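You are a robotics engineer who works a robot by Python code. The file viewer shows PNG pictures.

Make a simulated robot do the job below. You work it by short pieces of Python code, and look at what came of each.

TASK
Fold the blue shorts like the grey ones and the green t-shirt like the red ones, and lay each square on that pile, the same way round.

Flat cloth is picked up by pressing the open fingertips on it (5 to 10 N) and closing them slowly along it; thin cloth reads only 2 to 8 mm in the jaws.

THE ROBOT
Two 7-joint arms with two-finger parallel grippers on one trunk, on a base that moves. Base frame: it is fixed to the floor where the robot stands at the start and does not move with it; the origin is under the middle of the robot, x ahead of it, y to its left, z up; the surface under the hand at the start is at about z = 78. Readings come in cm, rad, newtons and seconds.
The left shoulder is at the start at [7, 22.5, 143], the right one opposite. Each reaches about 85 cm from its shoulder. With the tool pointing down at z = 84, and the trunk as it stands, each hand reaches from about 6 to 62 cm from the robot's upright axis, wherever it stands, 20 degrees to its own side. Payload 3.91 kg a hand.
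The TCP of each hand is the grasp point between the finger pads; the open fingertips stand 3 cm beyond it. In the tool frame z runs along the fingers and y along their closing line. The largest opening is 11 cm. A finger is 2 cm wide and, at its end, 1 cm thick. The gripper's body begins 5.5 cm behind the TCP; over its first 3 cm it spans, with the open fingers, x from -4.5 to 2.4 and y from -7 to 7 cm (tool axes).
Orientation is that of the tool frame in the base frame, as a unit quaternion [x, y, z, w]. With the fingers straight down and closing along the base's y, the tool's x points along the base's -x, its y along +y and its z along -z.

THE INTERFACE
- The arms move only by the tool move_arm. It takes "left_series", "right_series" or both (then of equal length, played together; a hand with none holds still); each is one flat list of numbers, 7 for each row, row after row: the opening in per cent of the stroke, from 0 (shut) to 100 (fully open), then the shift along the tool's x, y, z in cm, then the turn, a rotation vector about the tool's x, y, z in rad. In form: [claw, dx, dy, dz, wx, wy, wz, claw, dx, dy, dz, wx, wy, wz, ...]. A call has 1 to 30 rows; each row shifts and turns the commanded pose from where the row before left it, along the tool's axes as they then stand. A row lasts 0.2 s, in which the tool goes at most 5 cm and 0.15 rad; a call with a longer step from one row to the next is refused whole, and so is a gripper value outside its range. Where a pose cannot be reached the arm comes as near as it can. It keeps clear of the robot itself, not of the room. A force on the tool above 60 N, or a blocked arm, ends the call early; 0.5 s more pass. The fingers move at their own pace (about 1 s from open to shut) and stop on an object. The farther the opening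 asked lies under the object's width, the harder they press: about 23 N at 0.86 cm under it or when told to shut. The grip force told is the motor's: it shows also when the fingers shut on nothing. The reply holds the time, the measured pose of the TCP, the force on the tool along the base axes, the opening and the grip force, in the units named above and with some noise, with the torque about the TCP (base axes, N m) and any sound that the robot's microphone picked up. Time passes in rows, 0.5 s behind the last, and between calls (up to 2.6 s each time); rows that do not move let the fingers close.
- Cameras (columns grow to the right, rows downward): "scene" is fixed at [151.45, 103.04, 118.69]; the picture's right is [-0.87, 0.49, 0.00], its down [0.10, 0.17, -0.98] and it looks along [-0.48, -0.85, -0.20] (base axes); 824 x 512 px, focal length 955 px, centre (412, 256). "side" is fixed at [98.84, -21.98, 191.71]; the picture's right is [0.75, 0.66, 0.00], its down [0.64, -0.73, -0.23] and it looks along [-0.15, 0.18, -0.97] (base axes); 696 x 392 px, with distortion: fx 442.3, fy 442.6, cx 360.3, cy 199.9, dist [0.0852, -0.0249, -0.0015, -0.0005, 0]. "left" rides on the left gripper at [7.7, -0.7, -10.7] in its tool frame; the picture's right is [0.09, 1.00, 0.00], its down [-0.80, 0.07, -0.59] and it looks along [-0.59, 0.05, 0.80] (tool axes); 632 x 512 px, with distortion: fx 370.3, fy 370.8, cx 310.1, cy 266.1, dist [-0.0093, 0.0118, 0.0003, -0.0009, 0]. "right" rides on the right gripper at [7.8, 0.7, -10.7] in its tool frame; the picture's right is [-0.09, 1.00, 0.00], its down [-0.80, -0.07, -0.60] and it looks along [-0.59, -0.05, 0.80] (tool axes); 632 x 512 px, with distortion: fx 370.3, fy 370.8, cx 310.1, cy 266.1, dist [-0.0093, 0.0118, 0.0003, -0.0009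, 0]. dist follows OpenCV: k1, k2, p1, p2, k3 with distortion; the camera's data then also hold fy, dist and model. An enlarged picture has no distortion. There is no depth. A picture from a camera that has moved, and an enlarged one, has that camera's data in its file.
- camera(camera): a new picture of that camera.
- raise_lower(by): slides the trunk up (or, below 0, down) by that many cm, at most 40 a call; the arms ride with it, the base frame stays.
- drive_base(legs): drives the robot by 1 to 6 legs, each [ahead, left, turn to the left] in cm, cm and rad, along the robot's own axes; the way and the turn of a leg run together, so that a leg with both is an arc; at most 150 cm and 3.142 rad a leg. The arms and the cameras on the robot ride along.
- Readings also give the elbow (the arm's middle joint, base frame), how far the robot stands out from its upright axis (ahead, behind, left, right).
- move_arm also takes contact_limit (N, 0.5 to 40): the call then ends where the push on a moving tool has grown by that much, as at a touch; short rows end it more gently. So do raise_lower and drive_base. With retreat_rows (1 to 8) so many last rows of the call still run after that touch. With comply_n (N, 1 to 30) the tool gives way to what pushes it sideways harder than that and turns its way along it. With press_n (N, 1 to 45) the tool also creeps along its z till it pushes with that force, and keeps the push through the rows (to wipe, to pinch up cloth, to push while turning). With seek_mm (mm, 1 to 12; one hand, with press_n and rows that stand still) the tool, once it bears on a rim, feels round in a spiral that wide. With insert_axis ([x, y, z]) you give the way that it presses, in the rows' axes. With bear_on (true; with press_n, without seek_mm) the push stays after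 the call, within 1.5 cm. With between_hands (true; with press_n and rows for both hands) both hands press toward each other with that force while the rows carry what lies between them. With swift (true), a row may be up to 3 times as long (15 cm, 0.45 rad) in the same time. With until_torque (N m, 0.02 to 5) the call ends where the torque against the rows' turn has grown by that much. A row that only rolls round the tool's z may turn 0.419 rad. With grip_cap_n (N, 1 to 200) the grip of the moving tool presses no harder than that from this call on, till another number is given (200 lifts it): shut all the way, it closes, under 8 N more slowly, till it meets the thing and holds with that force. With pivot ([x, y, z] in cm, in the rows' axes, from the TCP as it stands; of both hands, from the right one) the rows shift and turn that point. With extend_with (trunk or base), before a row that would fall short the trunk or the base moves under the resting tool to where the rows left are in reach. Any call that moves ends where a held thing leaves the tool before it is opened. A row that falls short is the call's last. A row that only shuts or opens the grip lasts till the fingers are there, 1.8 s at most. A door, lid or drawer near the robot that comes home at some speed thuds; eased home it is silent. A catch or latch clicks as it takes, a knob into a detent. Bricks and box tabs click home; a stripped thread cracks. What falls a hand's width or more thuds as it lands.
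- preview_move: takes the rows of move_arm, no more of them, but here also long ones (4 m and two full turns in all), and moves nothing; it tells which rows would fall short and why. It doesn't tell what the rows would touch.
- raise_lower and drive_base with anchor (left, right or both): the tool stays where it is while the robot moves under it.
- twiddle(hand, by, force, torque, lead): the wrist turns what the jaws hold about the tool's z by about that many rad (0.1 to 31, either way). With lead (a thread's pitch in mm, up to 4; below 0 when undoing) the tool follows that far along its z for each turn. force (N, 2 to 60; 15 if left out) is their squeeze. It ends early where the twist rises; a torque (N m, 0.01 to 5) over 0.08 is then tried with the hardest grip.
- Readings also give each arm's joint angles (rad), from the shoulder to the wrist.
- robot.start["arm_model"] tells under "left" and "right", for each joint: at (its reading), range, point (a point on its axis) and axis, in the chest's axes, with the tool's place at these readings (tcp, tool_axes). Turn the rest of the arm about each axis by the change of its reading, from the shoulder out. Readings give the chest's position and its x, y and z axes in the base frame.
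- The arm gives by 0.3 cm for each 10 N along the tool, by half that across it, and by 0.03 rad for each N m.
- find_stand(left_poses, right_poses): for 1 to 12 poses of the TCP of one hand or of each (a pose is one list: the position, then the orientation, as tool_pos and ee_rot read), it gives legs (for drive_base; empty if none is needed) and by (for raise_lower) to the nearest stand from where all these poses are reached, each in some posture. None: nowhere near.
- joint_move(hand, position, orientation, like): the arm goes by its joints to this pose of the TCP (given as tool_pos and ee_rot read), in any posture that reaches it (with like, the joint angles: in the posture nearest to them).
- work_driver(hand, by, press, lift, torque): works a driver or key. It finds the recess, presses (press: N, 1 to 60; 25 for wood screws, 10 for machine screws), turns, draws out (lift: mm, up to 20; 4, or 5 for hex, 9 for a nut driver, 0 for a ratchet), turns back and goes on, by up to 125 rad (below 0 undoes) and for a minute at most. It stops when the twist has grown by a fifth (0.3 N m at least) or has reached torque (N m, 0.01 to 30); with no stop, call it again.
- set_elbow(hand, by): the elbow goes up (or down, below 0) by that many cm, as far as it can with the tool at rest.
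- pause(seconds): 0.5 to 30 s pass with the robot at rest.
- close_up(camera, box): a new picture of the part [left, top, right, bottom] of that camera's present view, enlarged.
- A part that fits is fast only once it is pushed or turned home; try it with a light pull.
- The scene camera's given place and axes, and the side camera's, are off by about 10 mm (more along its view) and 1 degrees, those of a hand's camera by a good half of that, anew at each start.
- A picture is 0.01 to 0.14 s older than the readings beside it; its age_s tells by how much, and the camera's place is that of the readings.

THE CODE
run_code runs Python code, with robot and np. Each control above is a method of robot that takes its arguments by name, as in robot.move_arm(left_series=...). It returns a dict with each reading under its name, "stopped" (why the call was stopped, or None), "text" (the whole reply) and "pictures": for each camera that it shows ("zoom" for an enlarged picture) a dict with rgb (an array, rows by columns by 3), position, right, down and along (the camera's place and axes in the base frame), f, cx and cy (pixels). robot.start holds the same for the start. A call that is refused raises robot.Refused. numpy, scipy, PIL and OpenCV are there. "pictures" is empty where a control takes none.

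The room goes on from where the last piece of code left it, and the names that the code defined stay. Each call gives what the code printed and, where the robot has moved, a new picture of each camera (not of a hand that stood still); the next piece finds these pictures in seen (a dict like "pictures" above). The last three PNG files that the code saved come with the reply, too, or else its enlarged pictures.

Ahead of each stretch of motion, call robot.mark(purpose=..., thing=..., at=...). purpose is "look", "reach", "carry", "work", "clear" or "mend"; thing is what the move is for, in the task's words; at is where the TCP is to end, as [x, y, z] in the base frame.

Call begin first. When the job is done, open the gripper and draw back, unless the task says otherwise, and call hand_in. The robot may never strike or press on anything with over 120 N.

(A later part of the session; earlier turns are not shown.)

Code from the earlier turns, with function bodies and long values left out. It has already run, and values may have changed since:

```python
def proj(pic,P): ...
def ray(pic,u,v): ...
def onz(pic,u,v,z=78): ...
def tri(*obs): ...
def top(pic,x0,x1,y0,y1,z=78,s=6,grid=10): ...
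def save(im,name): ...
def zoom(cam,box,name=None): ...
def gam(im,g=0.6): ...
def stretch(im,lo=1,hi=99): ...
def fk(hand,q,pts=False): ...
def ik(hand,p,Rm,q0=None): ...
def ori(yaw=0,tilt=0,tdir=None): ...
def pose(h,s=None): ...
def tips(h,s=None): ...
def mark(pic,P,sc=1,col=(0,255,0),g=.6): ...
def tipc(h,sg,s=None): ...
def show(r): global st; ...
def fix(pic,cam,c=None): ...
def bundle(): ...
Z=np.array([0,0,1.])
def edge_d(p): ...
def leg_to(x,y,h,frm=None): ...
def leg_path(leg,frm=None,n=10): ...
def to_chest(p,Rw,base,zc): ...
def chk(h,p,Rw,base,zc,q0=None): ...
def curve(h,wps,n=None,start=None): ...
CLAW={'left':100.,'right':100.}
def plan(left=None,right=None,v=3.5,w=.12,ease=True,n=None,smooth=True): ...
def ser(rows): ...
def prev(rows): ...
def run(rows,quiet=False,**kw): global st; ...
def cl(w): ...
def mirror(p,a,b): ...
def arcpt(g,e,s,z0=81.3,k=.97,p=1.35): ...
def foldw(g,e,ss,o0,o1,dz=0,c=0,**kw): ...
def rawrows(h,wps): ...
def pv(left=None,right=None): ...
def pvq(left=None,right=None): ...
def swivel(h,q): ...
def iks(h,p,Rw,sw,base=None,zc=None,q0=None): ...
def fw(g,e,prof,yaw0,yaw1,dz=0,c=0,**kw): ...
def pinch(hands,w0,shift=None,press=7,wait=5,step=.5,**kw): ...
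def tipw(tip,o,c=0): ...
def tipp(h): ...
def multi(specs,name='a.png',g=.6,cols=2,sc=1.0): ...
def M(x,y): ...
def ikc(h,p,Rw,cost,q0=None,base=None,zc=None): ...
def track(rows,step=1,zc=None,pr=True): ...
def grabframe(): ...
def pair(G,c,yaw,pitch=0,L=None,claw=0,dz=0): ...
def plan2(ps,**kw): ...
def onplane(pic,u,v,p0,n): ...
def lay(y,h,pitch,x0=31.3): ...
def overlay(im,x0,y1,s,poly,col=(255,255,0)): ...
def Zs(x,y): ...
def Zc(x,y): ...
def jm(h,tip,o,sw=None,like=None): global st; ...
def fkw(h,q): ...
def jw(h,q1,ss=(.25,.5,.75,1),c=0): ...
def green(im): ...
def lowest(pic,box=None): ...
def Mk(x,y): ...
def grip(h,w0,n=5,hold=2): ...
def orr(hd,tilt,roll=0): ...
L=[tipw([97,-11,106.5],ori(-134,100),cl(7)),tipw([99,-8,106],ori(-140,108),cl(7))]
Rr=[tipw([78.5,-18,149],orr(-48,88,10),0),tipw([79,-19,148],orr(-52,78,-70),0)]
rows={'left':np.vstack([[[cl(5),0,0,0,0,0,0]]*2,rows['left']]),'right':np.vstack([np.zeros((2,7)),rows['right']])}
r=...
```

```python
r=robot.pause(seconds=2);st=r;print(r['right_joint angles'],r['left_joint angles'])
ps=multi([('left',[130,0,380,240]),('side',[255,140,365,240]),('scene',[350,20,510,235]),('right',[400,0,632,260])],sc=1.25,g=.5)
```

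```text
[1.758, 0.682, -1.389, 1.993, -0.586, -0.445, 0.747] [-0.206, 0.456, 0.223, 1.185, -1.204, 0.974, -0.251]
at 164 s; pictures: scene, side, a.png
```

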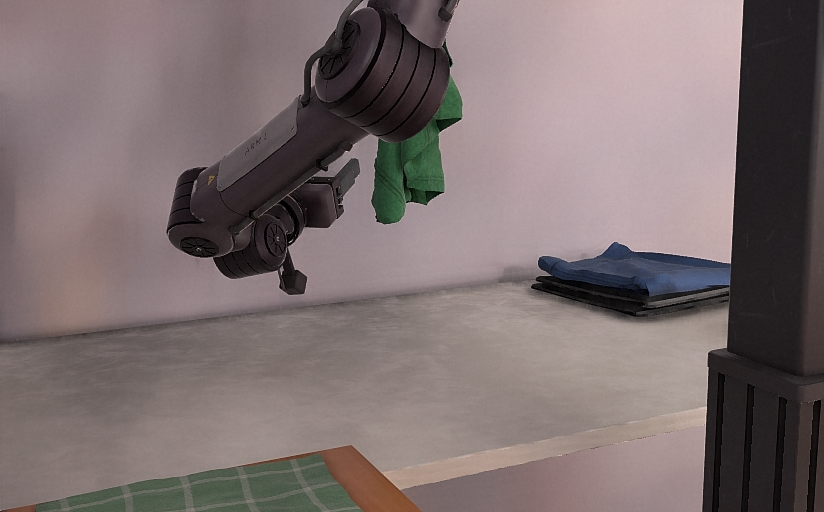

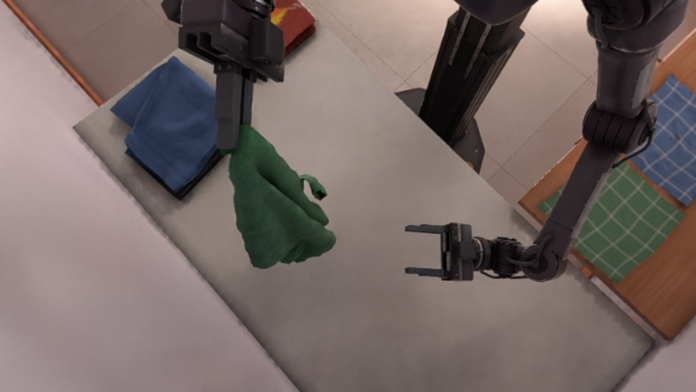

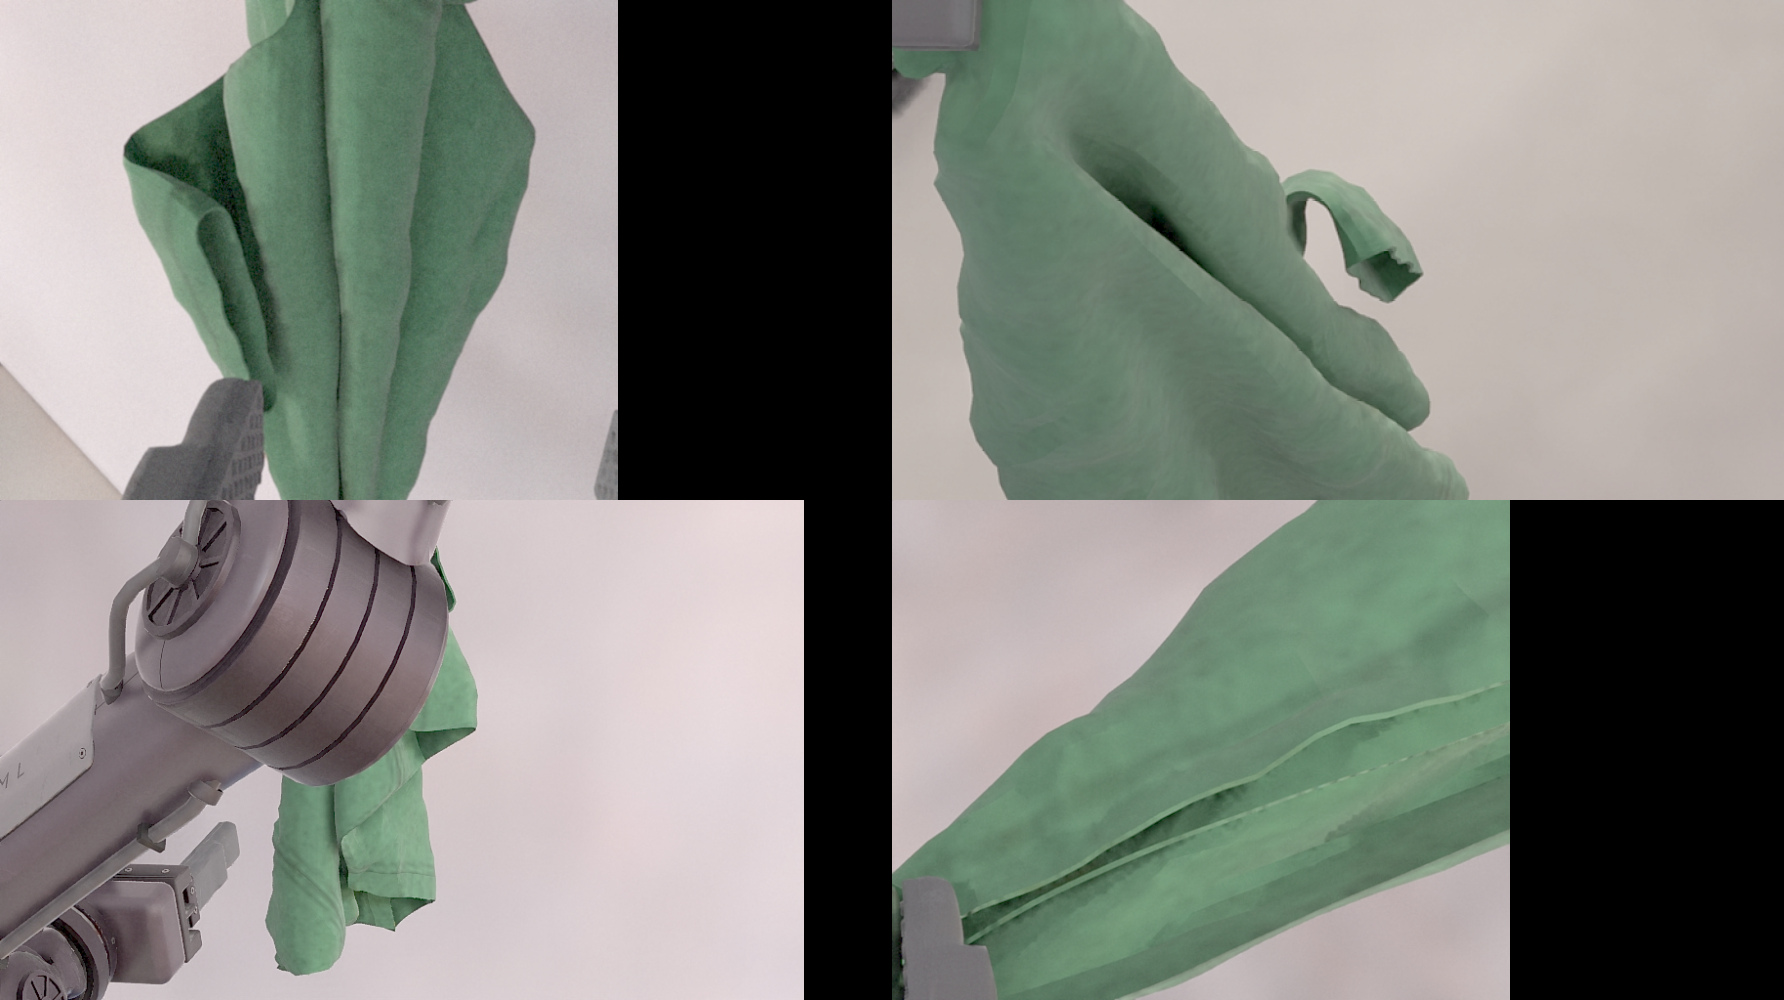

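```python
for a in[(212,205),(265,400),(125,150)]:
    for b in[(1420,272),(1385,298),(1350,268),(1310,178)]:
        p,e=tri(M(*a),M(*b))
        if e[0]<.6: print(a,b,p,round(e[0],2))
print('scene',tri(M(125,150),M(477,730)),tri(M(212,205),M(455,608)),tri(M(535,135),M(900+560,470)))
print(tipp('right'))
Lc=fix(robot.camera(camera='left')['pictures']['left'],'left');Sc=fix(robot.camera(camera='side')['pictures']['side'],'side');Rc=fix(robot.camera(camera='right')['pictures']['right'],'right')
pts=[]
for (u,v) in[(1200,790),(1500,685)]:
    o,d=ray(*M(u,v));P=[o+d*t for t in np.arange(12,40,3)];pts+=P;print(np.array(P))
save(np.hstack([mark(Lc,pts,1.3,(255,0,0))[:509],mark(Sc,pts,1.3,(255,0,0))[:509]]),'a.png')
```

```text
(212, 205) (1385, 298) [ 80.59 -12.2  111.57] 0.05
(212, 205) (1350, 268) [ 79.15 -12.58 112.5 ] 0.21
(265, 400) (1420, 272) [ 82.84 -12.01 120.04] 0.24
(265, 400) (1385, 298) [ 82.47 -12.89 120.52] 0.39
(265, 400) (1350, 268) [ 81.28 -13.26 121.75] 0.17
(125, 150) (1420, 272) [ 80.2   -9.86 108.91] 0.44
(125, 150) (1310, 178) [ 75.39 -10.91 111.55] 0.2
scene (array([ 76.43, -10.69, 110.89]), [np.float64(0.08303362559970766), np.float64(0.0830336255997293)]) (array([ 73.43, -16.2 , 117.39]), [np.float64(1.082699373174566), np.float64(1.082699373174608)]) (array([ 88.38, -16.83, 106.7 ]), [np.float64(2.8307079366441132), np.float64(2.830707936644113)])
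[ 79.01 -18.96 147.97]
[[ 75.3  -16.75 143.03]
 [ 77.81 -17.85 141.82]
 [ 80.33 -18.95 140.61]
 [ 82.84 -20.05 139.4 ]
 [ 85.36 -21.15 138.19]
 [ 87.87 -22.25 136.97]
 [ 90.39 -23.35 135.76]
 [ 92.9  -24.45 134.55]
 [ 95.41 -25.54 133.34]
 [ 97.93 -26.64 132.13]]
[[ 73.89 -15.52 140.19]
 [ 76.05 -16.31 138.26]
 [ 78.21 -17.1  136.34]
 [ 80.37 -17.89 134.41]
 [ 82.53 -18.68 132.49]
 [ 84.7  -19.47 130.57]
 [ 86.86 -20.26 128.64]
 [ 89.02 -21.05 126.72]
 [ 91.18 -21.84 124.79]
 [ 93.34 -22.63 122.87]]
at 164 s; pictures: a.png
```

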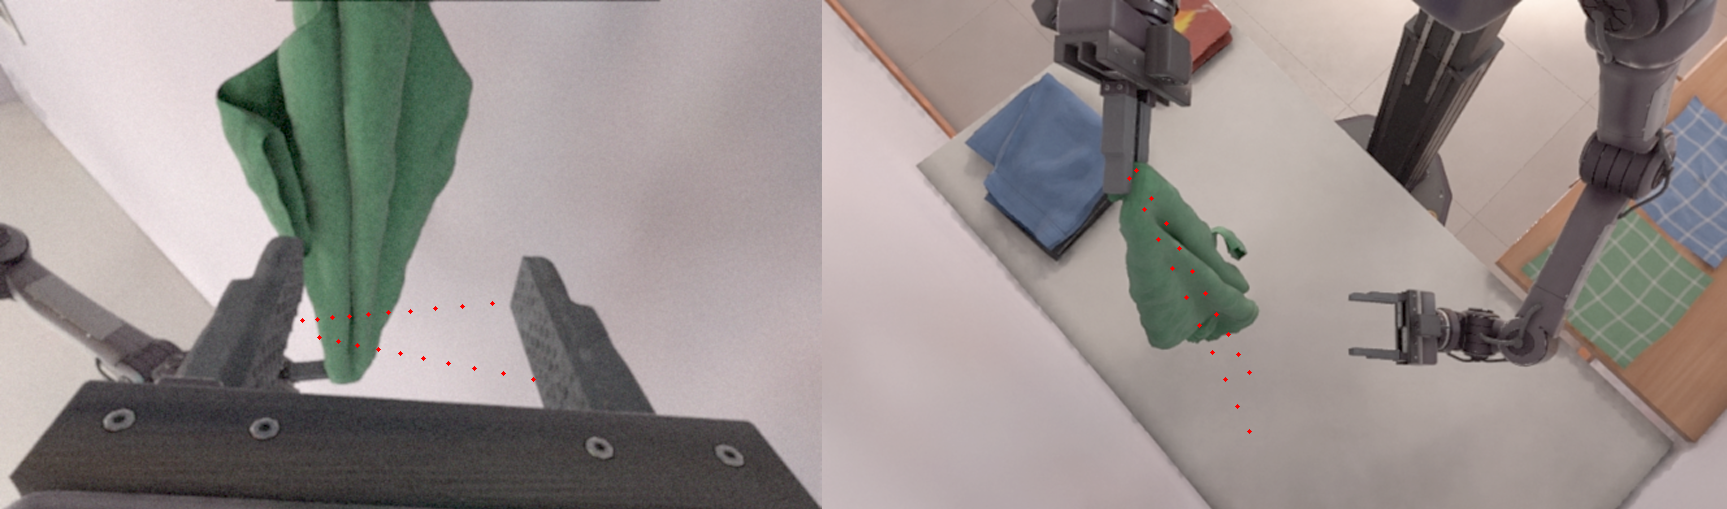

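```python
ps=multi([('left',[260,0,400,200]),('side',[220,190,345,280])],sc=1.25,g=.5)
print(tri((Lc,362,65),(Sc,263,267)),tri((Lc,362,65),(Sc,334,242)))
R0r=pose('right')[1]
for tip in([80,-8,148],[82,-2,146]):
  for dy in(60,80,100):
    for pit in(0,25,45):
        o=orr(-52+dy,78-pit,-70);p=tipw(tip,o)[0]
        er,q,el=chk('right',p,o,st['robot x, y, heading'],144,np.array(st['right_joint angles']));print(tip,dy,pit,er,q,el)
```

```text
(array([ 81.74, -28.11, 112.25]), [np.float64(0.1815070542737058), np.float64(0.18150705427369349)]) (array([ 88.74, -17.45, 106.63]), [np.float64(2.0281447769253007), np.float64(2.0281447769253136)])
[80, -8, 148] 60 0 0.0 [ 1.63  0.71 -1.32  1.68 -0.51  0.84  0.23] [ 33.18  12.51 146.08]
[80, -8, 148] 60 25 0.0 [ 1.99  0.51 -1.46  1.49 -0.97  0.88  0.08] [ 38.07  11.38 155.3 ]
[80, -8, 148] 60 45 0.0 [ 2.31  0.26 -1.75  1.31 -1.13  1.04 -0.02] [ 45.47  13.43 163.78]
[80, -8, 148] 80 0 0.0 [ 1.78  0.49 -1.56  1.34 -0.39  1.32  0.16] [ 38.39   9.27 149.82]
[80, -8, 148] 80 25 0.0 [ 2.16  0.31 -1.83  1.22 -0.77  1.37 -0.14] [ 43.69  11.05 159.9 ]
[80, -8, 148] 80 45 0.0 [ 2.45  0.13 -2.14  1.23 -0.54  1.43  0.02] [ 49.13  15.14 166.48]
[80, -8, 148] 100 0 0.0 [ 1.78  0.22 -1.69  0.95 -0.05  1.79  0.32] [ 46.02   6.18 150.16]
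[80, -8, 148] 100 25 0.0 [ 2.12  0.14 -2.03  0.98  0.02  1.76  0.26] [ 48.5    9.03 158.93]
[80, -8, 148] 100 45 0.0 [ 2.38  0.02 -2.27  1.05  0.02  1.69  0.18] [ 52.1   13.14 164.97]
[82, -2, 146] 60 0 0.0 [ 1.47  0.76 -1.16  1.92 -0.57  0.66  0.24] [ 32.    13.59 142.61]
[82, -2, 146] 60 25 0.0 [ 1.96  0.61 -1.42  1.78 -0.84  0.76  0.29] [ 35.62  12.58 154.03]
[82, -2, 146] 60 45 0.0 [ 2.22  0.37 -1.54  1.59 -1.14  0.85  0.18] [ 42.38  12.82 161.5 ]
[82, -2, 146] 80 0 0.0 [ 1.59  0.55 -1.28  1.58 -0.73  1.09 -0.02] [ 36.75   9.66 145.13]
[82, -2, 146] 80 25 0.0 [ 2.02  0.43 -1.56  1.5  -0.93  1.12 -0.11] [ 40.31  10.62 156.45]
[82, -2, 146] 80 45 0.0 [ 2.36  0.24 -1.82  1.43 -0.97  1.19 -0.14] [ 46.09  14.14 164.75]
[82, -2, 146] 100 0 0.0 [ 1.79  0.35 -1.68  1.3  -0.14  1.57  0.24] [ 42.16   7.48 150.21]
[82, -2, 146] 100 25 0.0 [ 2.2   0.24 -1.96  1.31 -0.29  1.55  0.04] [ 45.65  10.93 160.77]
[82, -2, 146] 100 45 0.0 [ 2.48  0.11 -2.17  1.35 -0.18  1.51  0.08] [ 49.92  15.69 167.09]
at 164 s; pictures: a.png
```

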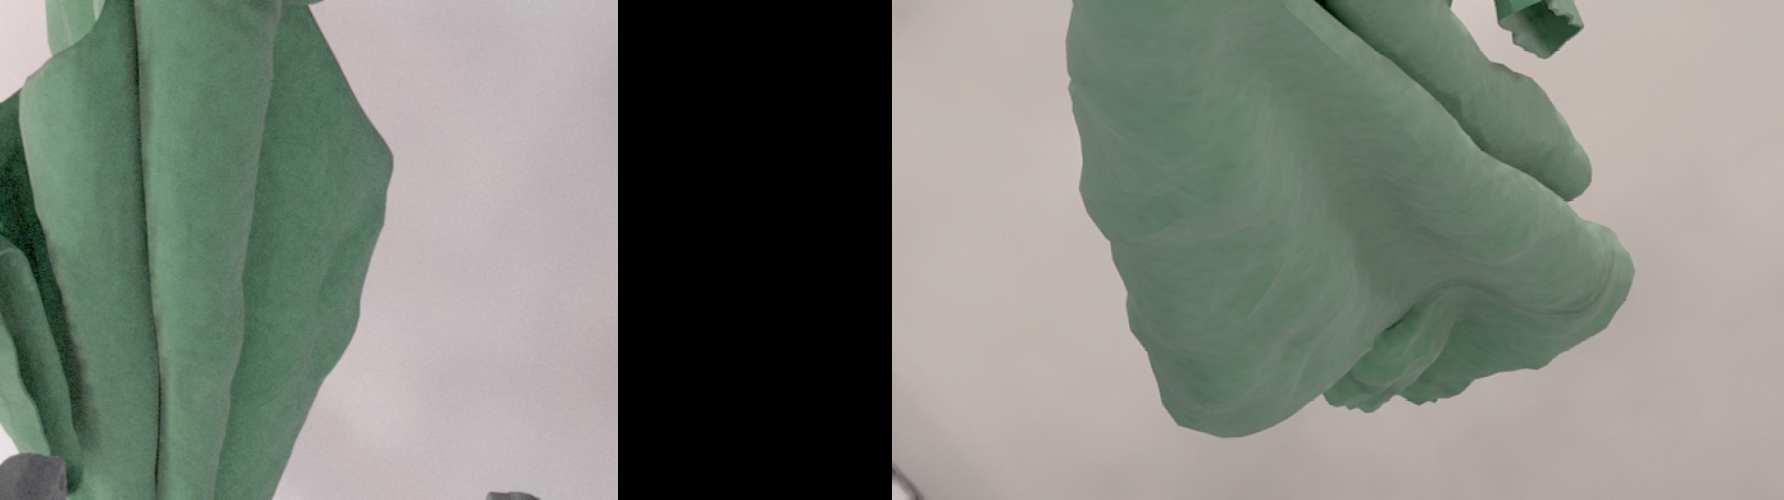

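```python
robot.mark(purpose='look',thing='green t-shirt',at=[76,-17,148])
Rr=[tipw([77,-20,147],orr(-95,80,-72),0),tipw([75,-19,146],orr(-138,82,-75),0)]
L=[tipw([97,-7,107],ori(-138,106),cl(7)),tipw([94,-4,108],ori(-138,104),cl(7))]
rows=plan(left=L,right=Rr,v=3.0,w=.1)
T_=track(rows,3);r=prev(rows)
```

```text
left q4 [1.17 1.23 1.31 1.38 1.45 1.53] 
  q5 [-1.2  -1.18 -1.16 -1.15 -1.14 -1.13] 
  q6 [0.97 0.91 0.85 0.8  0.76 0.73] 
  q7 [-0.25 -0.21 -0.19 -0.17 -0.15 -0.14] 
  elbF [ 4.  3.  1.  0. -1. -3.] elbL [36. 35. 34. 33. 32. 31.] err 0.0 min elbow z 116.6
right q4 [1.97 1.95 1.79 1.63 1.49 1.46] 
  q5 [-0.61 -0.91 -1.45 -1.45 -1.45 -1.45] 
  q6 [-0.5  -0.85 -0.99 -0.48 -0.19 -0.05] 
  q7 [0.77 1.08 1.69 2.26 2.34 2.36] 
  elbF [31. 33. 35. 26. 23. 22.] elbL [39. 35. 26. 15. 10. 10.] err 7.5 min elbow z 149.2
rows 17 | right hand would fall short: row 11, 12, 13, 14, 15, 16 (row 11: the arm would meet the robot's body; short by 0.1 cm and 0.07 rad; no clear posture reaches the last pose from here; it does with the base -14.1 cm ahead and 14.1 to the left; with extend_with the robot looks for a place from which the rows are in reach)
at 164 s; pictures: scene, side
```

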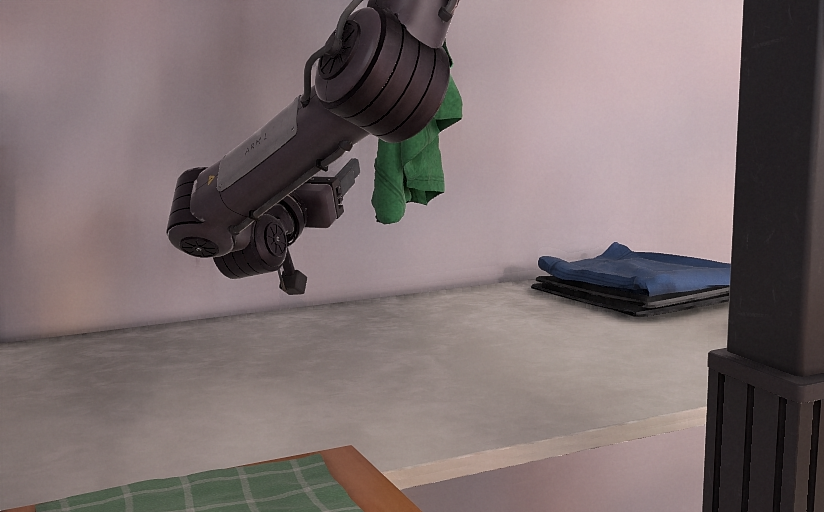

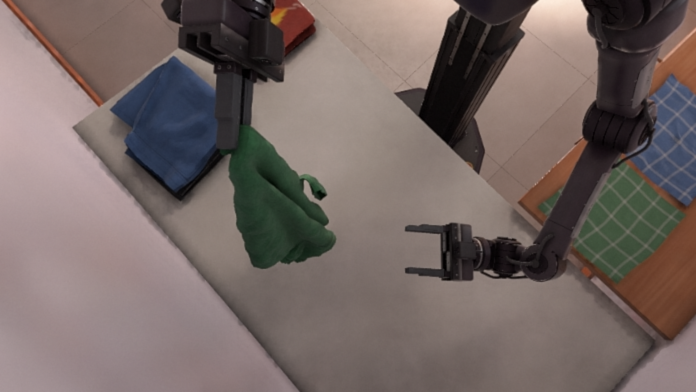

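```python
for tip,hd,tl in[([70,-23,146],-112,80),([70,-23,146],-118,88),([66,-23,146],-118,80),([70,-23,146],-112,65)]:
    Rr=[tipw((tipp('right')+tip)/2,orr((hd-52)/2,(tl+78)/2,-70),0),tipw(tip,orr(hd,tl,-70),0)]
    rows=plan(right=Rr,v=3.0,w=.1);T_=track(rows,pr=False);print(tip,hd,tl,T_['right'][-1]);r=prev(rows)
```

```text
[70, -23, 146] -112 80 [  2.42  -0.17  -2.11   1.58  -1.45  -0.46   2.32   0.   165.38  26.83
  15.67]
rows 12 | every row is in reach
[70, -23, 146] -118 88 [  1.29   0.05  -1.01   1.57  -1.13  -1.99   0.99   0.   136.9   35.91
  22.21]
rows 14 | every row is in reach
[66, -23, 146] -118 80 [  2.46  -0.19  -2.2    1.59  -1.45  -0.37   2.39   0.   166.11  25.91
  15.33]
rows 14 | every row is in reach
[70, -23, 146] -112 65 [  2.37  -0.05  -1.95   1.47  -1.45  -0.28   2.07   0.   165.    28.06
  19.1 ]
rows 13 | every row is in reach
at 164 s; pictures: scene, side
```

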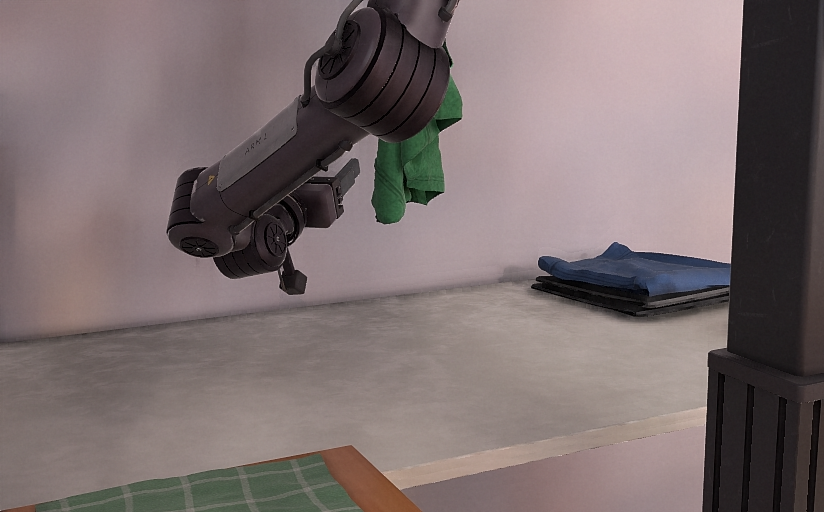

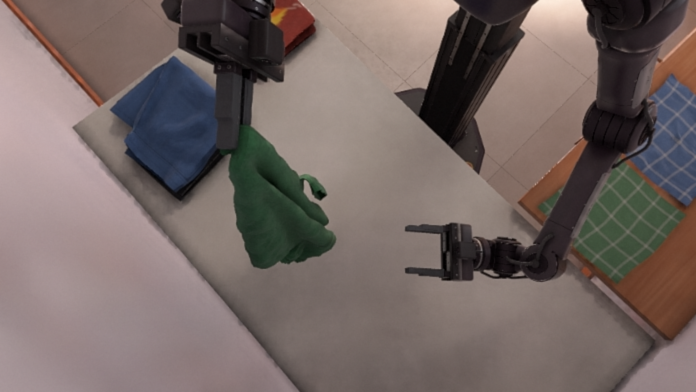

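```python
qn=np.array(st['right_joint angles']);print('swivel now',swivel('right',qn))
for sw in(45,30,15):
    q,e,el=iks('right',*pose('right'),sw);print('now',sw,q,e,el)
    for tip,hd,tl in[([68,-23,146],-115,95),([68,-23,146],-115,80),([64,-23,146],-122,95)]:
        p,o,_=tipw(tip,orr(hd,tl,-70));q2,e,el=iks('right',p,o,sw,q0=q);print('   ',tip,hd,tl,q2,e,fk('right',q2,True)[2][3])
```

```text
swivel now 93.44839344283899
now 45 [ 1.04  0.28 -0.54  1.92 -1.04 -0.74  0.24] 0.0 [ 43.67   9.44 130.97]
    [68, -23, 146] -115 95 [ 1.3   0.12 -1.05  1.62 -1.39 -1.99  1.26] 0.1 [ 35.88 -24.43  -6.99]
    [68, -23, 146] -115 80 [ 1.16 -0.01 -0.73  1.62 -1.29 -1.99  0.89] 0.0 [ 34.82 -20.94 -10.55]
    [64, -23, 146] -122 95 [ 1.33  0.23 -1.12  1.67 -1.12 -1.99  1.07] 0.1 [ 35.71 -27.62  -6.  ]
now 30 [ 0.93  0.09 -0.36  1.9  -1.15 -0.86  0.08] 0.0 [ 49.06   9.91 127.62]
    [68, -23, 146] -115 95 [ 1.3   0.12 -1.05  1.62 -1.39 -1.99  1.26] 0.1 [ 35.87 -24.41  -7.03]
    [68, -23, 146] -115 80 [ 1.16 -0.01 -0.73  1.62 -1.3  -1.99  0.89] 0.0 [ 34.8  -20.91 -10.58]
    [64, -23, 146] -122 95 [ 1.33  0.23 -1.12  1.67 -1.12 -1.99  1.07] 0.1 [ 35.71 -27.59  -6.05]
now 15 [ 0.84 -0.11 -0.2   1.89 -1.24 -0.99 -0.08] 0.0 [ 54.92  10.97 125.68]
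    [68, -23, 146] -115 95 [ 1.3   0.12 -1.04  1.62 -1.39 -1.99  1.26] 0.1 [ 35.87 -24.39  -7.07]
    [68, -23, 146] -115 80 [ 1.16 -0.01 -0.73  1.62 -1.3  -1.99  0.89] 0.1 [ 34.79 -20.87 -10.61]
    [64, -23, 146] -122 95 [ 1.33  0.23 -1.11  1.67 -1.13 -1.99  1.07] 0.1 [ 35.7  -27.57  -6.1 ]
at 164 s; pictures: none, as the robot has not moved
```

```python
Rr=[tipw([79,-18,145],orr(-54,55,-66),0),tipw([79,-17,141],orr(-56,32,-55),0)]
L=[tipw([99,-7,105],ori(-138,104),cl(7)),tipw([98,-5,103],ori(-138,100),cl(7))]
rows=plan(right=Rr,v=3.0,w=.09)
T_=track(rows,2);print(T_['right'][:,8]);r=prev(rows)
if 'every row' in r['text'] and T_['right'][:,7].max()<.3:
    r=run(rows);r=robot.pause(seconds=1.5);st=r;print(r['right_joint angles'])
    ps=multi([('left',[110,0,420,300]),('scene',[330,20,530,280])],sc=1.3,g=.5)
```

```text
right q4 [1.95 1.89 1.79 1.69 1.58 1.44] 
  q5 [-0.64 -0.86 -1.03 -1.16 -1.28 -1.37] 
  q6 [-0.42 -0.33 -0.22 -0.12 -0.03  0.06] 
  q7 [0.78 0.92 1.01 1.1  1.16 1.19] 
  elbF [31. 32. 32. 33. 33. 34.] elbL [39. 37. 35. 33. 30. 28.] err 0.0 min elbow z 149.5
[149.47 150.51 151.51 152.45 153.34 154.13 154.78 155.36 155.86 156.29
 156.63 156.77]
rows 12 | every row is in reach
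t 167.0 stopped None base [76.36, 39.22, -1.667] chest z 144.04
  left [101.16  -6.07 105.1 ] z [-0.73 -0.61  0.31] y [ 0.64 -0.77  0.  ] F [ 3.  -1.1 -1.6] w 7.01 g 0.0 elb [112.0, 32.2, 117.5]
  right [ 78.1  -15.68 143.6 ] z [ 0.3  -0.44 -0.85] y [ 0.09  0.9  -0.43] F [ 0.7  1.8 -1.9] w 0.4 g 5.2 elb [45.6, 10.0, 159.8]
  >> right joints allow a turn about the tool's z of: [1.745, -4.887] | stops so far: 2
[2.129, 0.244, -1.576, 1.478, -1.269, 0.213, 1.283]
at 169 s; pictures: scene, right, side, a.png
```

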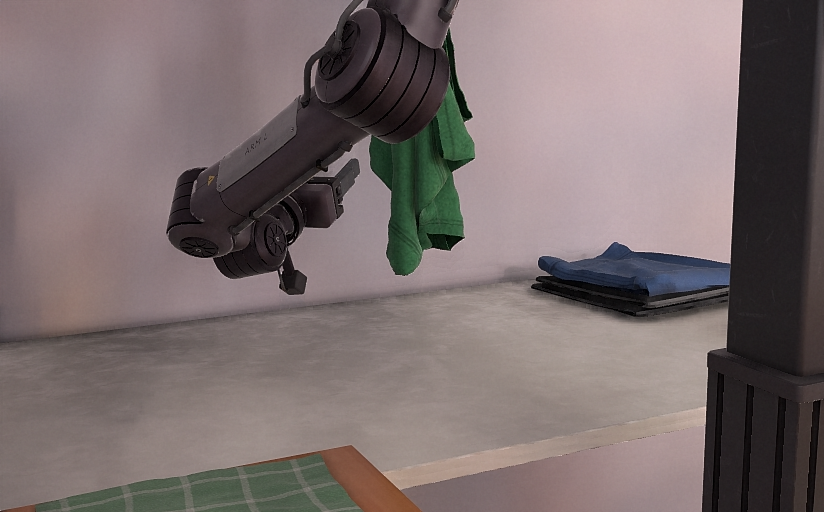

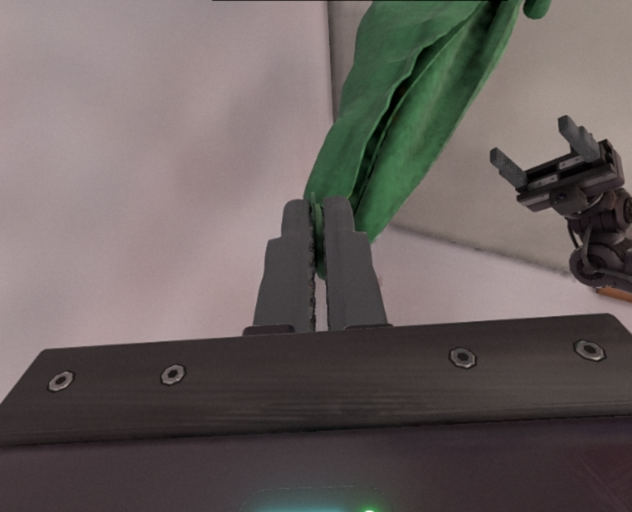

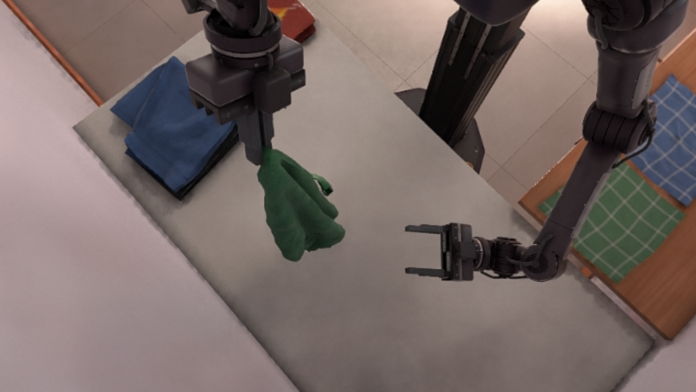

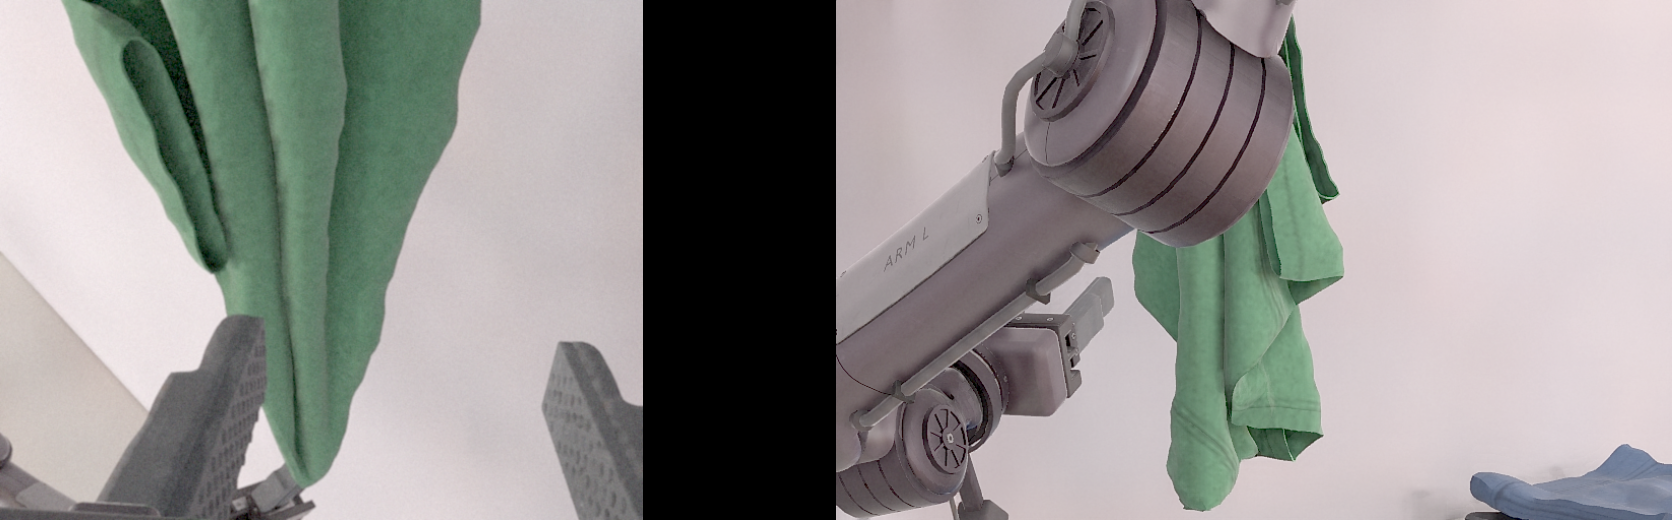

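```python
Rr=[tipw([79,-18,141.5],orr(-62,30,22),0)]
rows=plan(right=Rr,v=3.0,w=.1)
T_=track(rows,3);r=prev(rows)
if 'every row' in r['text'] and T_['right'][:,7].max()<.3:
    r=run(rows);r=robot.pause(seconds=2);st=r;print(r['right_joint angles'])
    ps=multi([('left',[110,0,420,300]),('scene',[330,20,530,280])],sc=1.3,g=.5)
```

```text
right q4 [1.44 1.42 1.4  1.37 1.33 1.3 ] 
  q5 [-1.27 -1.31 -1.34 -1.38 -1.41 -1.45] 
  q6 [0.21 0.18 0.15 0.13 0.11 0.09] 
  q7 [1.31 1.56 1.81 2.06 2.31 2.56] 
  elbF [32. 32. 33. 33. 33. 33.] elbL [27. 27. 26. 26. 25. 25.] err 0.0 min elbow z 157.7
rows 17 | every row is in reach
t 172.4 stopped None base [76.36, 39.22, -1.667] chest z 143.94
  left [101.11  -6.11 105.08] z [-0.73 -0.61  0.31] y [ 0.64 -0.76  0.  ] F [ 3.   0.1 -3.7] w 7.01 g 0.0 elb [112.0, 32.3, 117.3]
  right [ 78.32 -16.66 144.07] z [ 0.24 -0.45 -0.86] y [0.97 0.15 0.19] F [-1.8  0.6 -1.8] w 0.4 g 5.2 elb [47.7, 10.1, 160.6]
  >> right joints allow a turn about the tool's z of: [0.349, -6.283] | stops so far: 2
[2.166, 0.175, -1.611, 1.388, -1.307, 0.232, 2.688]
at 174 s; pictures: scene, right, side, a.png
```

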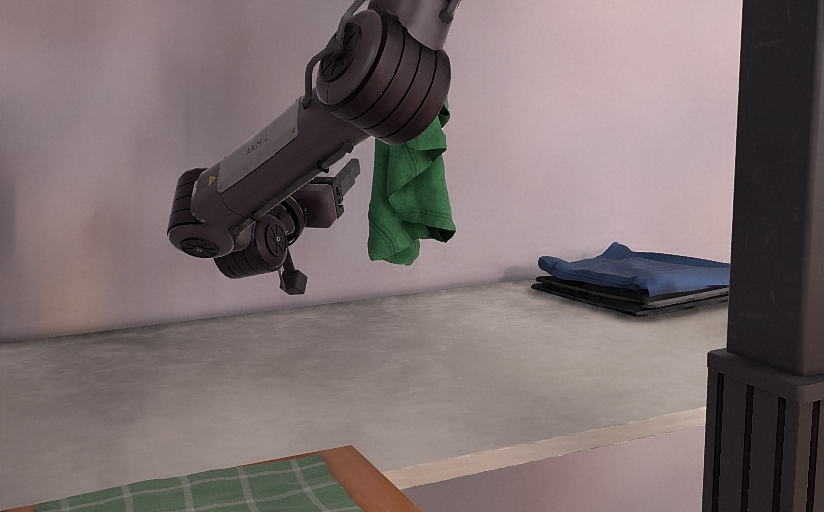

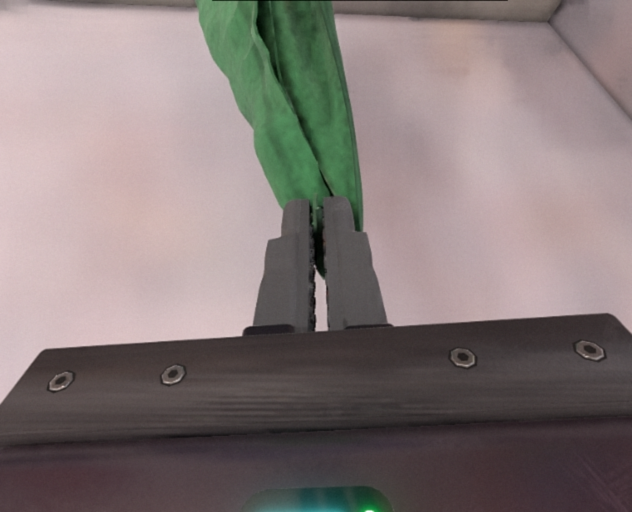

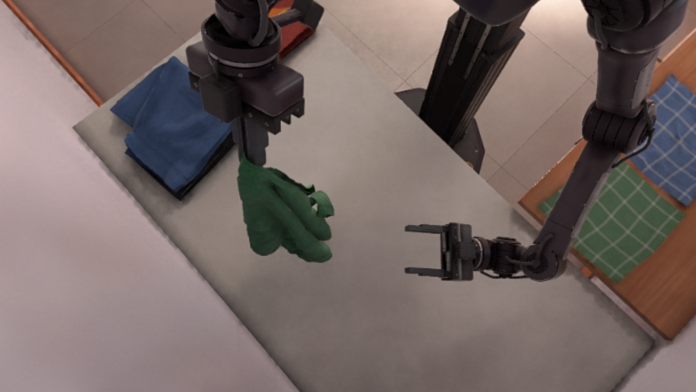

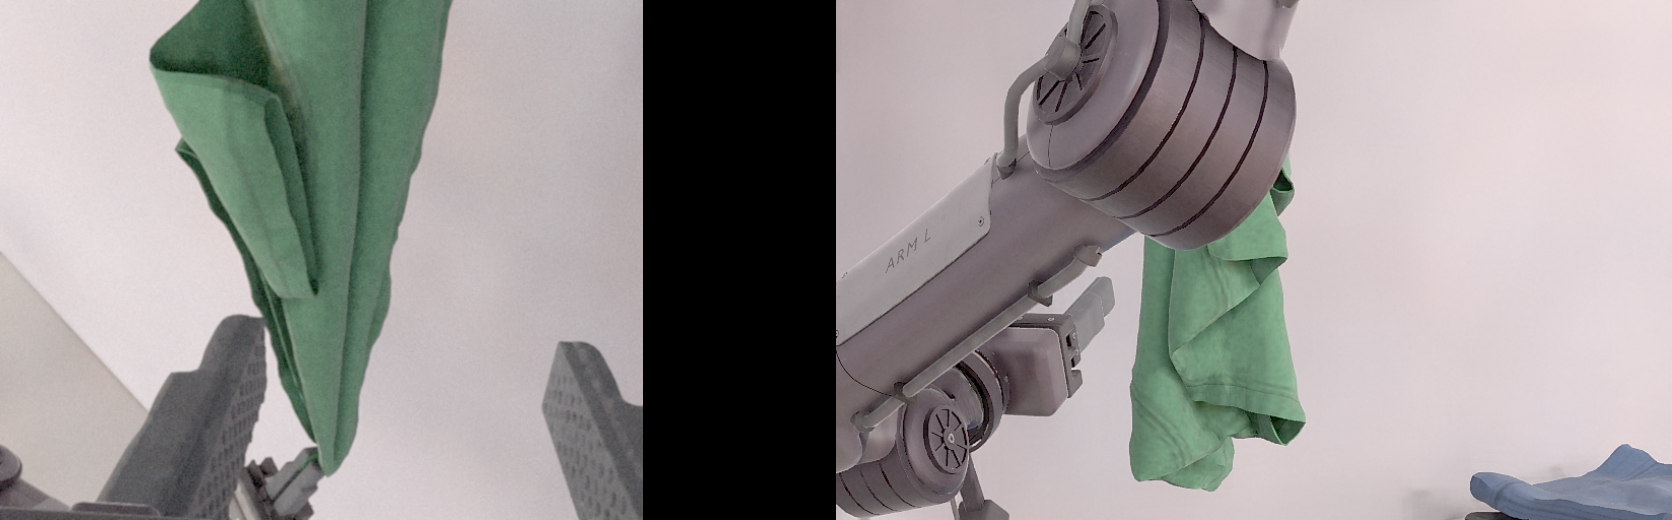

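```python
print('corner',tri(M(178,148),M(1290,192)),'shoulder B',tri(M(152,60),M(1285,260)))
ps=multi([('side',[270,160,350,235]),('left',[170,20,300,200]),('scene',[410,70,470,160])],sc=1.0,g=.5,cols=2)
```

```text
corner (array([ 78.48, -11.06, 111.24]), [np.float64(0.06452564904507135), np.float64(0.06452564904507395)]) shoulder B (array([ 79.6 , -10.2 , 106.72]), [np.float64(0.10321516283349953), np.float64(0.10321516283350497)])
at 174 s; pictures: a.png
```

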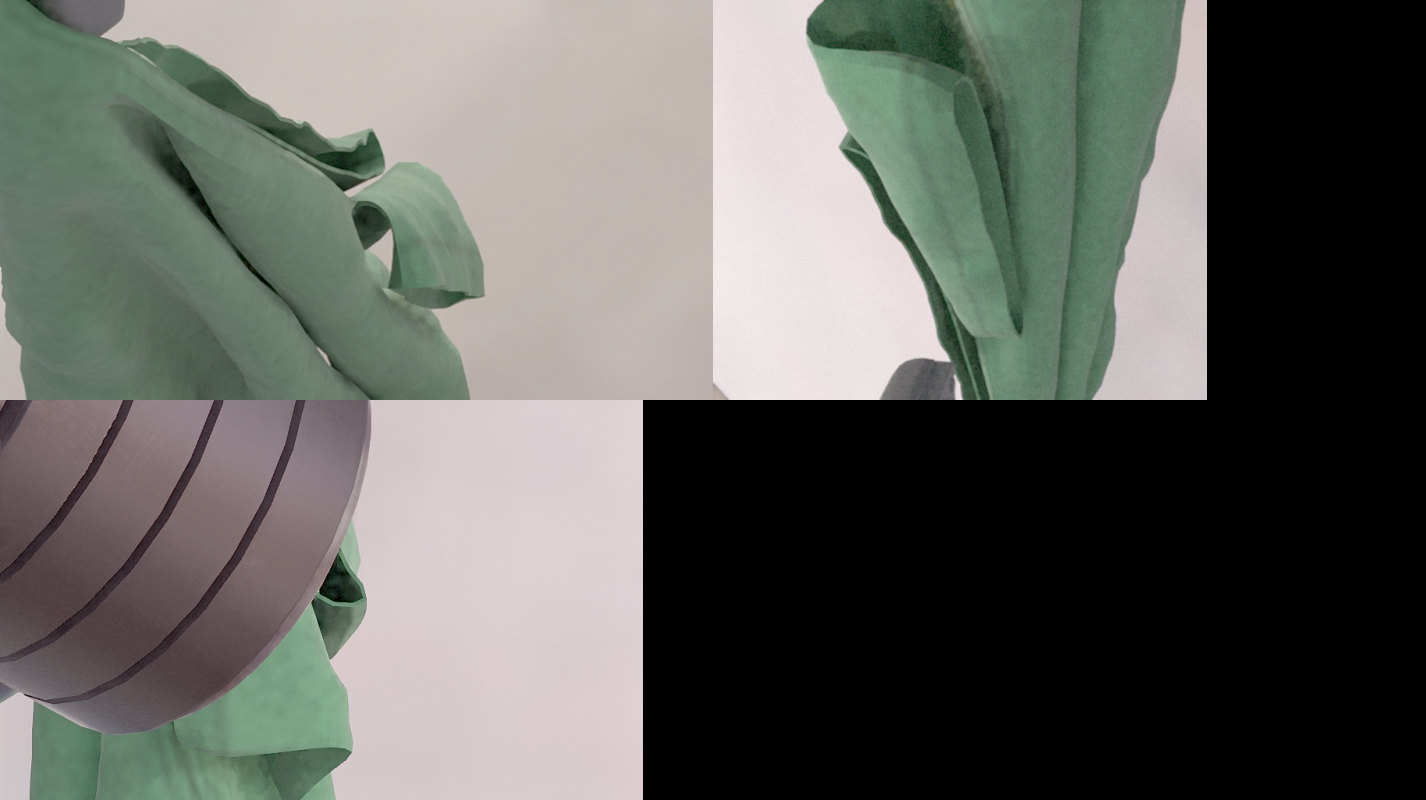

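```python
print(tri(M(372,130),M(841,148),M(365,600)));print(tri(M(384,168),M(318,598)),tri(M(345,188),M(320,580)))
print('sleeve',tri(M(482,295),M(1020,333)),tri(M(405,163),M(808,45)),onplane(*M(370,203),[0,0,114],Z))
robot.mark(purpose='reach',thing='green t-shirt',at=[78.5,-11,112])
L=[tipw([89,-2,109],ori(-120,86),cl(5)),tipw([79.2,-4.5,114],ori(-98,72),cl(3.6))]
rows=plan(left=L,v=2.6,w=.1)
T_=track(rows,2);r=prev(rows)
if 'every row' in r['text'] and T_['left'][:,10].min()>18.5:
    r=run(rows)
    ps=multi([('left',[190,0,450,260]),('side',[270,160,350,235])],sc=1.3,g=.5)
```

```text
(array([ 77.92, -11.08, 111.52]), [np.float64(0.2911904082155817), np.float64(0.059796562771712004), np.float64(0.2562321776910944)])
(array([ 79.18, -11.79, 111.56]), [np.float64(0.2789698802939386), np.float64(0.27896988029392294)]) (array([ 78.54, -13.14, 112.  ]), [np.float64(0.03257191554080247), np.float64(0.03257191554080783)])
sleeve (array([ 85.48, -13.48, 116.07]), [np.float64(0.30534926884076574), np.float64(0.30534926884075686)]) (array([ 78.44, -10.53, 107.68]), [np.float64(0.008249480279893726), np.float64(0.008249480279885556)]) [ 80.01 -13.15 114.  ]
left q4 [1.3  1.68 1.96 2.15 2.27 2.3 ] 
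  q5 [-1.16 -1.03 -0.9  -0.76 -0.45  0.04] 
  q6 [ 0.86  0.57  0.32  0.07 -0.1  -0.19] 
  q7 [-0.19 -0.07 -0.06 -0.14 -0.31 -0.55] 
  elbF [  1.  -6. -10. -12. -14. -14.] elbL [34. 27. 21. 15. 11. 11.] err 0.0 min elbow z 116.6
rows 12 | every row is in reach
at 174 s; pictures: scene, side
```

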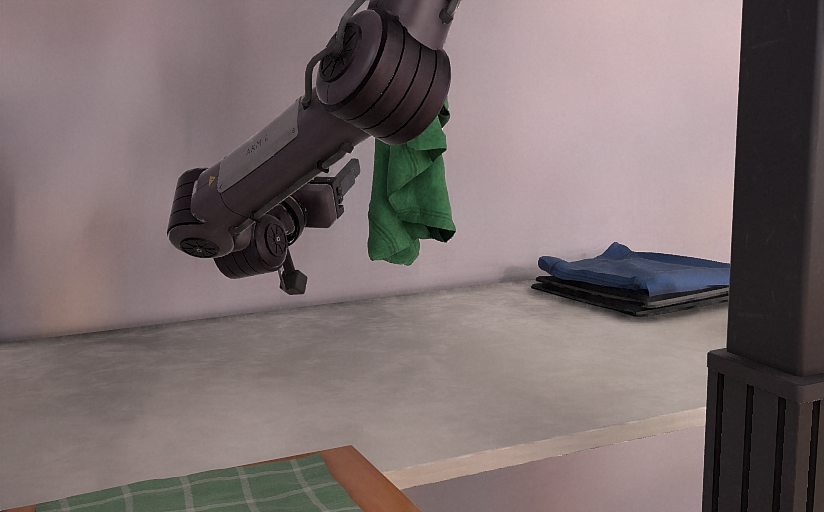

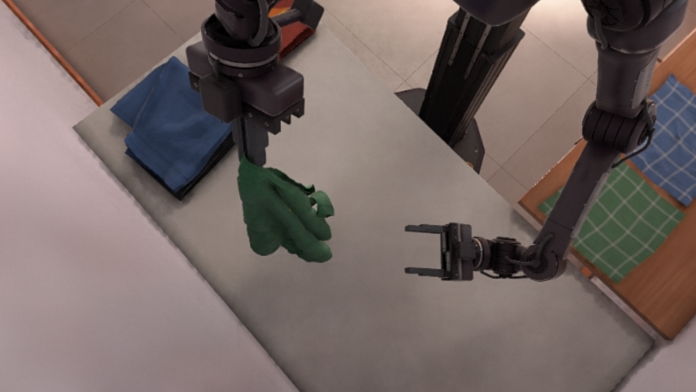

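```python
sh=np.array([5,-7.5,-1.])
oRn=pose('right')[1];tR=tipp('right')
Ap=np.array([78.6,-11.5,111.6])+sh
Rr=[tipw(tR+sh*.55,oRn,0),tipw(tR+sh,oRn,0)]
for hd,tl in[(-104,70),(-104,58)]:
    d=ori(hd,tl).apply([0,0,1])
    L=[tipw([93,-9,109],ori(-122,85),cl(5)),tipw(Ap-d*6.5,ori(hd,tl),cl(3.6))]
    rows=plan(left=L,right=Rr,v=2.4,w=.1)
    T_=track(rows,2)
for sw in(30,45,60):
    p,o,_=L[-1];q,e,el=iks('left',p,o,sw);print(sw,q,e,fk('left',q,True)[2][3])
print(swivel('left',st['left_joint angles']))
```

```text
left q4 [1.25 1.56 1.81 2.   2.13 2.19] 
  q5 [-1.17 -1.04 -0.92 -0.79 -0.62 -0.31] 
  q6 [ 0.87  0.57  0.29  0.02 -0.25 -0.49] 
  q7 [-0.19 -0.03  0.05  0.06 -0.02 -0.27] 
  elbF [ 2. -2. -5. -6. -6. -5.] elbL [35. 30. 26. 22. 17. 12.] err 0.0 min elbow z 116.1
right q4 [1.33 1.24 1.14 1.04 0.93 0.8 ] 
  q5 [-1.3  -1.28 -1.27 -1.25 -1.24 -1.23] 
  q6 [0.24 0.25 0.27 0.3  0.33 0.37] 
  q7 [2.66 2.63 2.59 2.56 2.52 2.48] 
  elbF [32. 32. 32. 32. 32. 32.] elbL [25. 23. 21. 19. 17. 15.] err 0.0 min elbow z 158.8
left q4 [1.26 1.57 1.82 2.03 2.17 2.24 2.24] 
  q5 [-1.17 -1.03 -0.91 -0.79 -0.65 -0.35  0.14] 
  q6 [ 0.87  0.55  0.27 -0.02 -0.36 -0.7  -0.9 ] 
  q7 [-0.19 -0.03  0.05  0.08  0.06 -0.11 -0.37] 
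  elbF [ 2. -2. -5. -6. -6. -4. -1.] elbL [35. 30. 25. 22. 18. 15. 16.] err 0.0 min elbow z 115.8
right q4 [1.32 1.22 1.13 1.03 0.94 0.84 0.77] 
  q5 [-1.3  -1.28 -1.26 -1.25 -1.24 -1.23 -1.23] 
  q6 [0.24 0.25 0.27 0.3  0.32 0.36 0.38] 
  q7 [2.66 2.62 2.59 2.56 2.53 2.49 2.47] 
  elbF [32. 32. 32. 32. 32. 32. 32.] elbL [25. 23. 21. 19. 18. 16. 15.] err 0.0 min elbow z 158.8
30 [-0.13  0.55 -0.47  2.24  0.21 -0.96  0.41] 0.0 [  5.26  37.34 -26.11]
45 [ 0.03  0.77 -0.64  2.24  0.2  -0.98  0.68] 0.0 [  8.99  42.46 -22.39]
60 [ 0.28  0.95 -0.91  2.24  0.18 -0.99  0.95] 0.0 [ 13.13  46.1  -17.53]
52.419690052774456
at 174 s; pictures: none, as the robot has not moved
```

```python
sh=np.array([3.5,-5.5,-1.]);Ap=np.array([78.6,-11.5,111.6])+sh
oP=ori(-102,64);dP=oP.apply([0,0,1]);pP,_,_=tipw(Ap-dP*7,oP)
qP,e,el=iks('left',pP,oP,45);print(qP,e)
for p,o,_ in jw('left',qP,ss=np.linspace(0,1,7)): print(p+o.apply([0,0,3]),o.apply([0,0,1]))
rows=plan(left=[(pose('left')[0],pose('left')[1],cl(3.6))],right=[tipw(tR+sh,oRn,0)],v=1.2);r=prev(rows)
if 'every row' in r['text']: r=run(rows)
```

```text
[ 0.1   0.77 -1.    2.24  0.81 -0.86  0.33] 0.0
[ 98.88  -7.22 106.31] [-0.73 -0.61  0.31]
[ 91.82 -11.99 104.1 ] [-0.81 -0.58  0.06]
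[ 86.9  -16.31 104.4 ] [-0.76 -0.64 -0.12]
[ 83.56 -19.   107.23] [-0.63 -0.75 -0.19]
[ 81.89 -19.04 111.  ] [-0.48 -0.85 -0.22]
[ 82.   -16.26 113.58] [-0.31 -0.91 -0.28]
[ 83.41 -10.85 113.67] [-0.19 -0.88 -0.44]
rows 7 | every row is in reach
t 176.3 stopped None base [76.36, 39.22, -1.667] chest z 144.12
  left [101.17  -6.06 105.11] z [-0.73 -0.61  0.31] y [ 0.64 -0.77  0.  ] F [ 3.2  0.2 -4. ] w 3.6 g 0.0 elb [112.0, 32.3, 117.5]
  right [ 81.77 -22.15 143.15] z [ 0.24 -0.45 -0.86] y [0.97 0.15 0.19] F [-2.   1.6 -2.7] w 0.4 g 4.7 elb [54.1, 8.9, 159.9]
  >> left joints allow a turn about the tool's z of: [4.538, -3.316] | right joints allow a turn about the tool's z of: [0.524, -6.283] | stops so far: 2
at 176 s; pictures: scene, right, left, side
```

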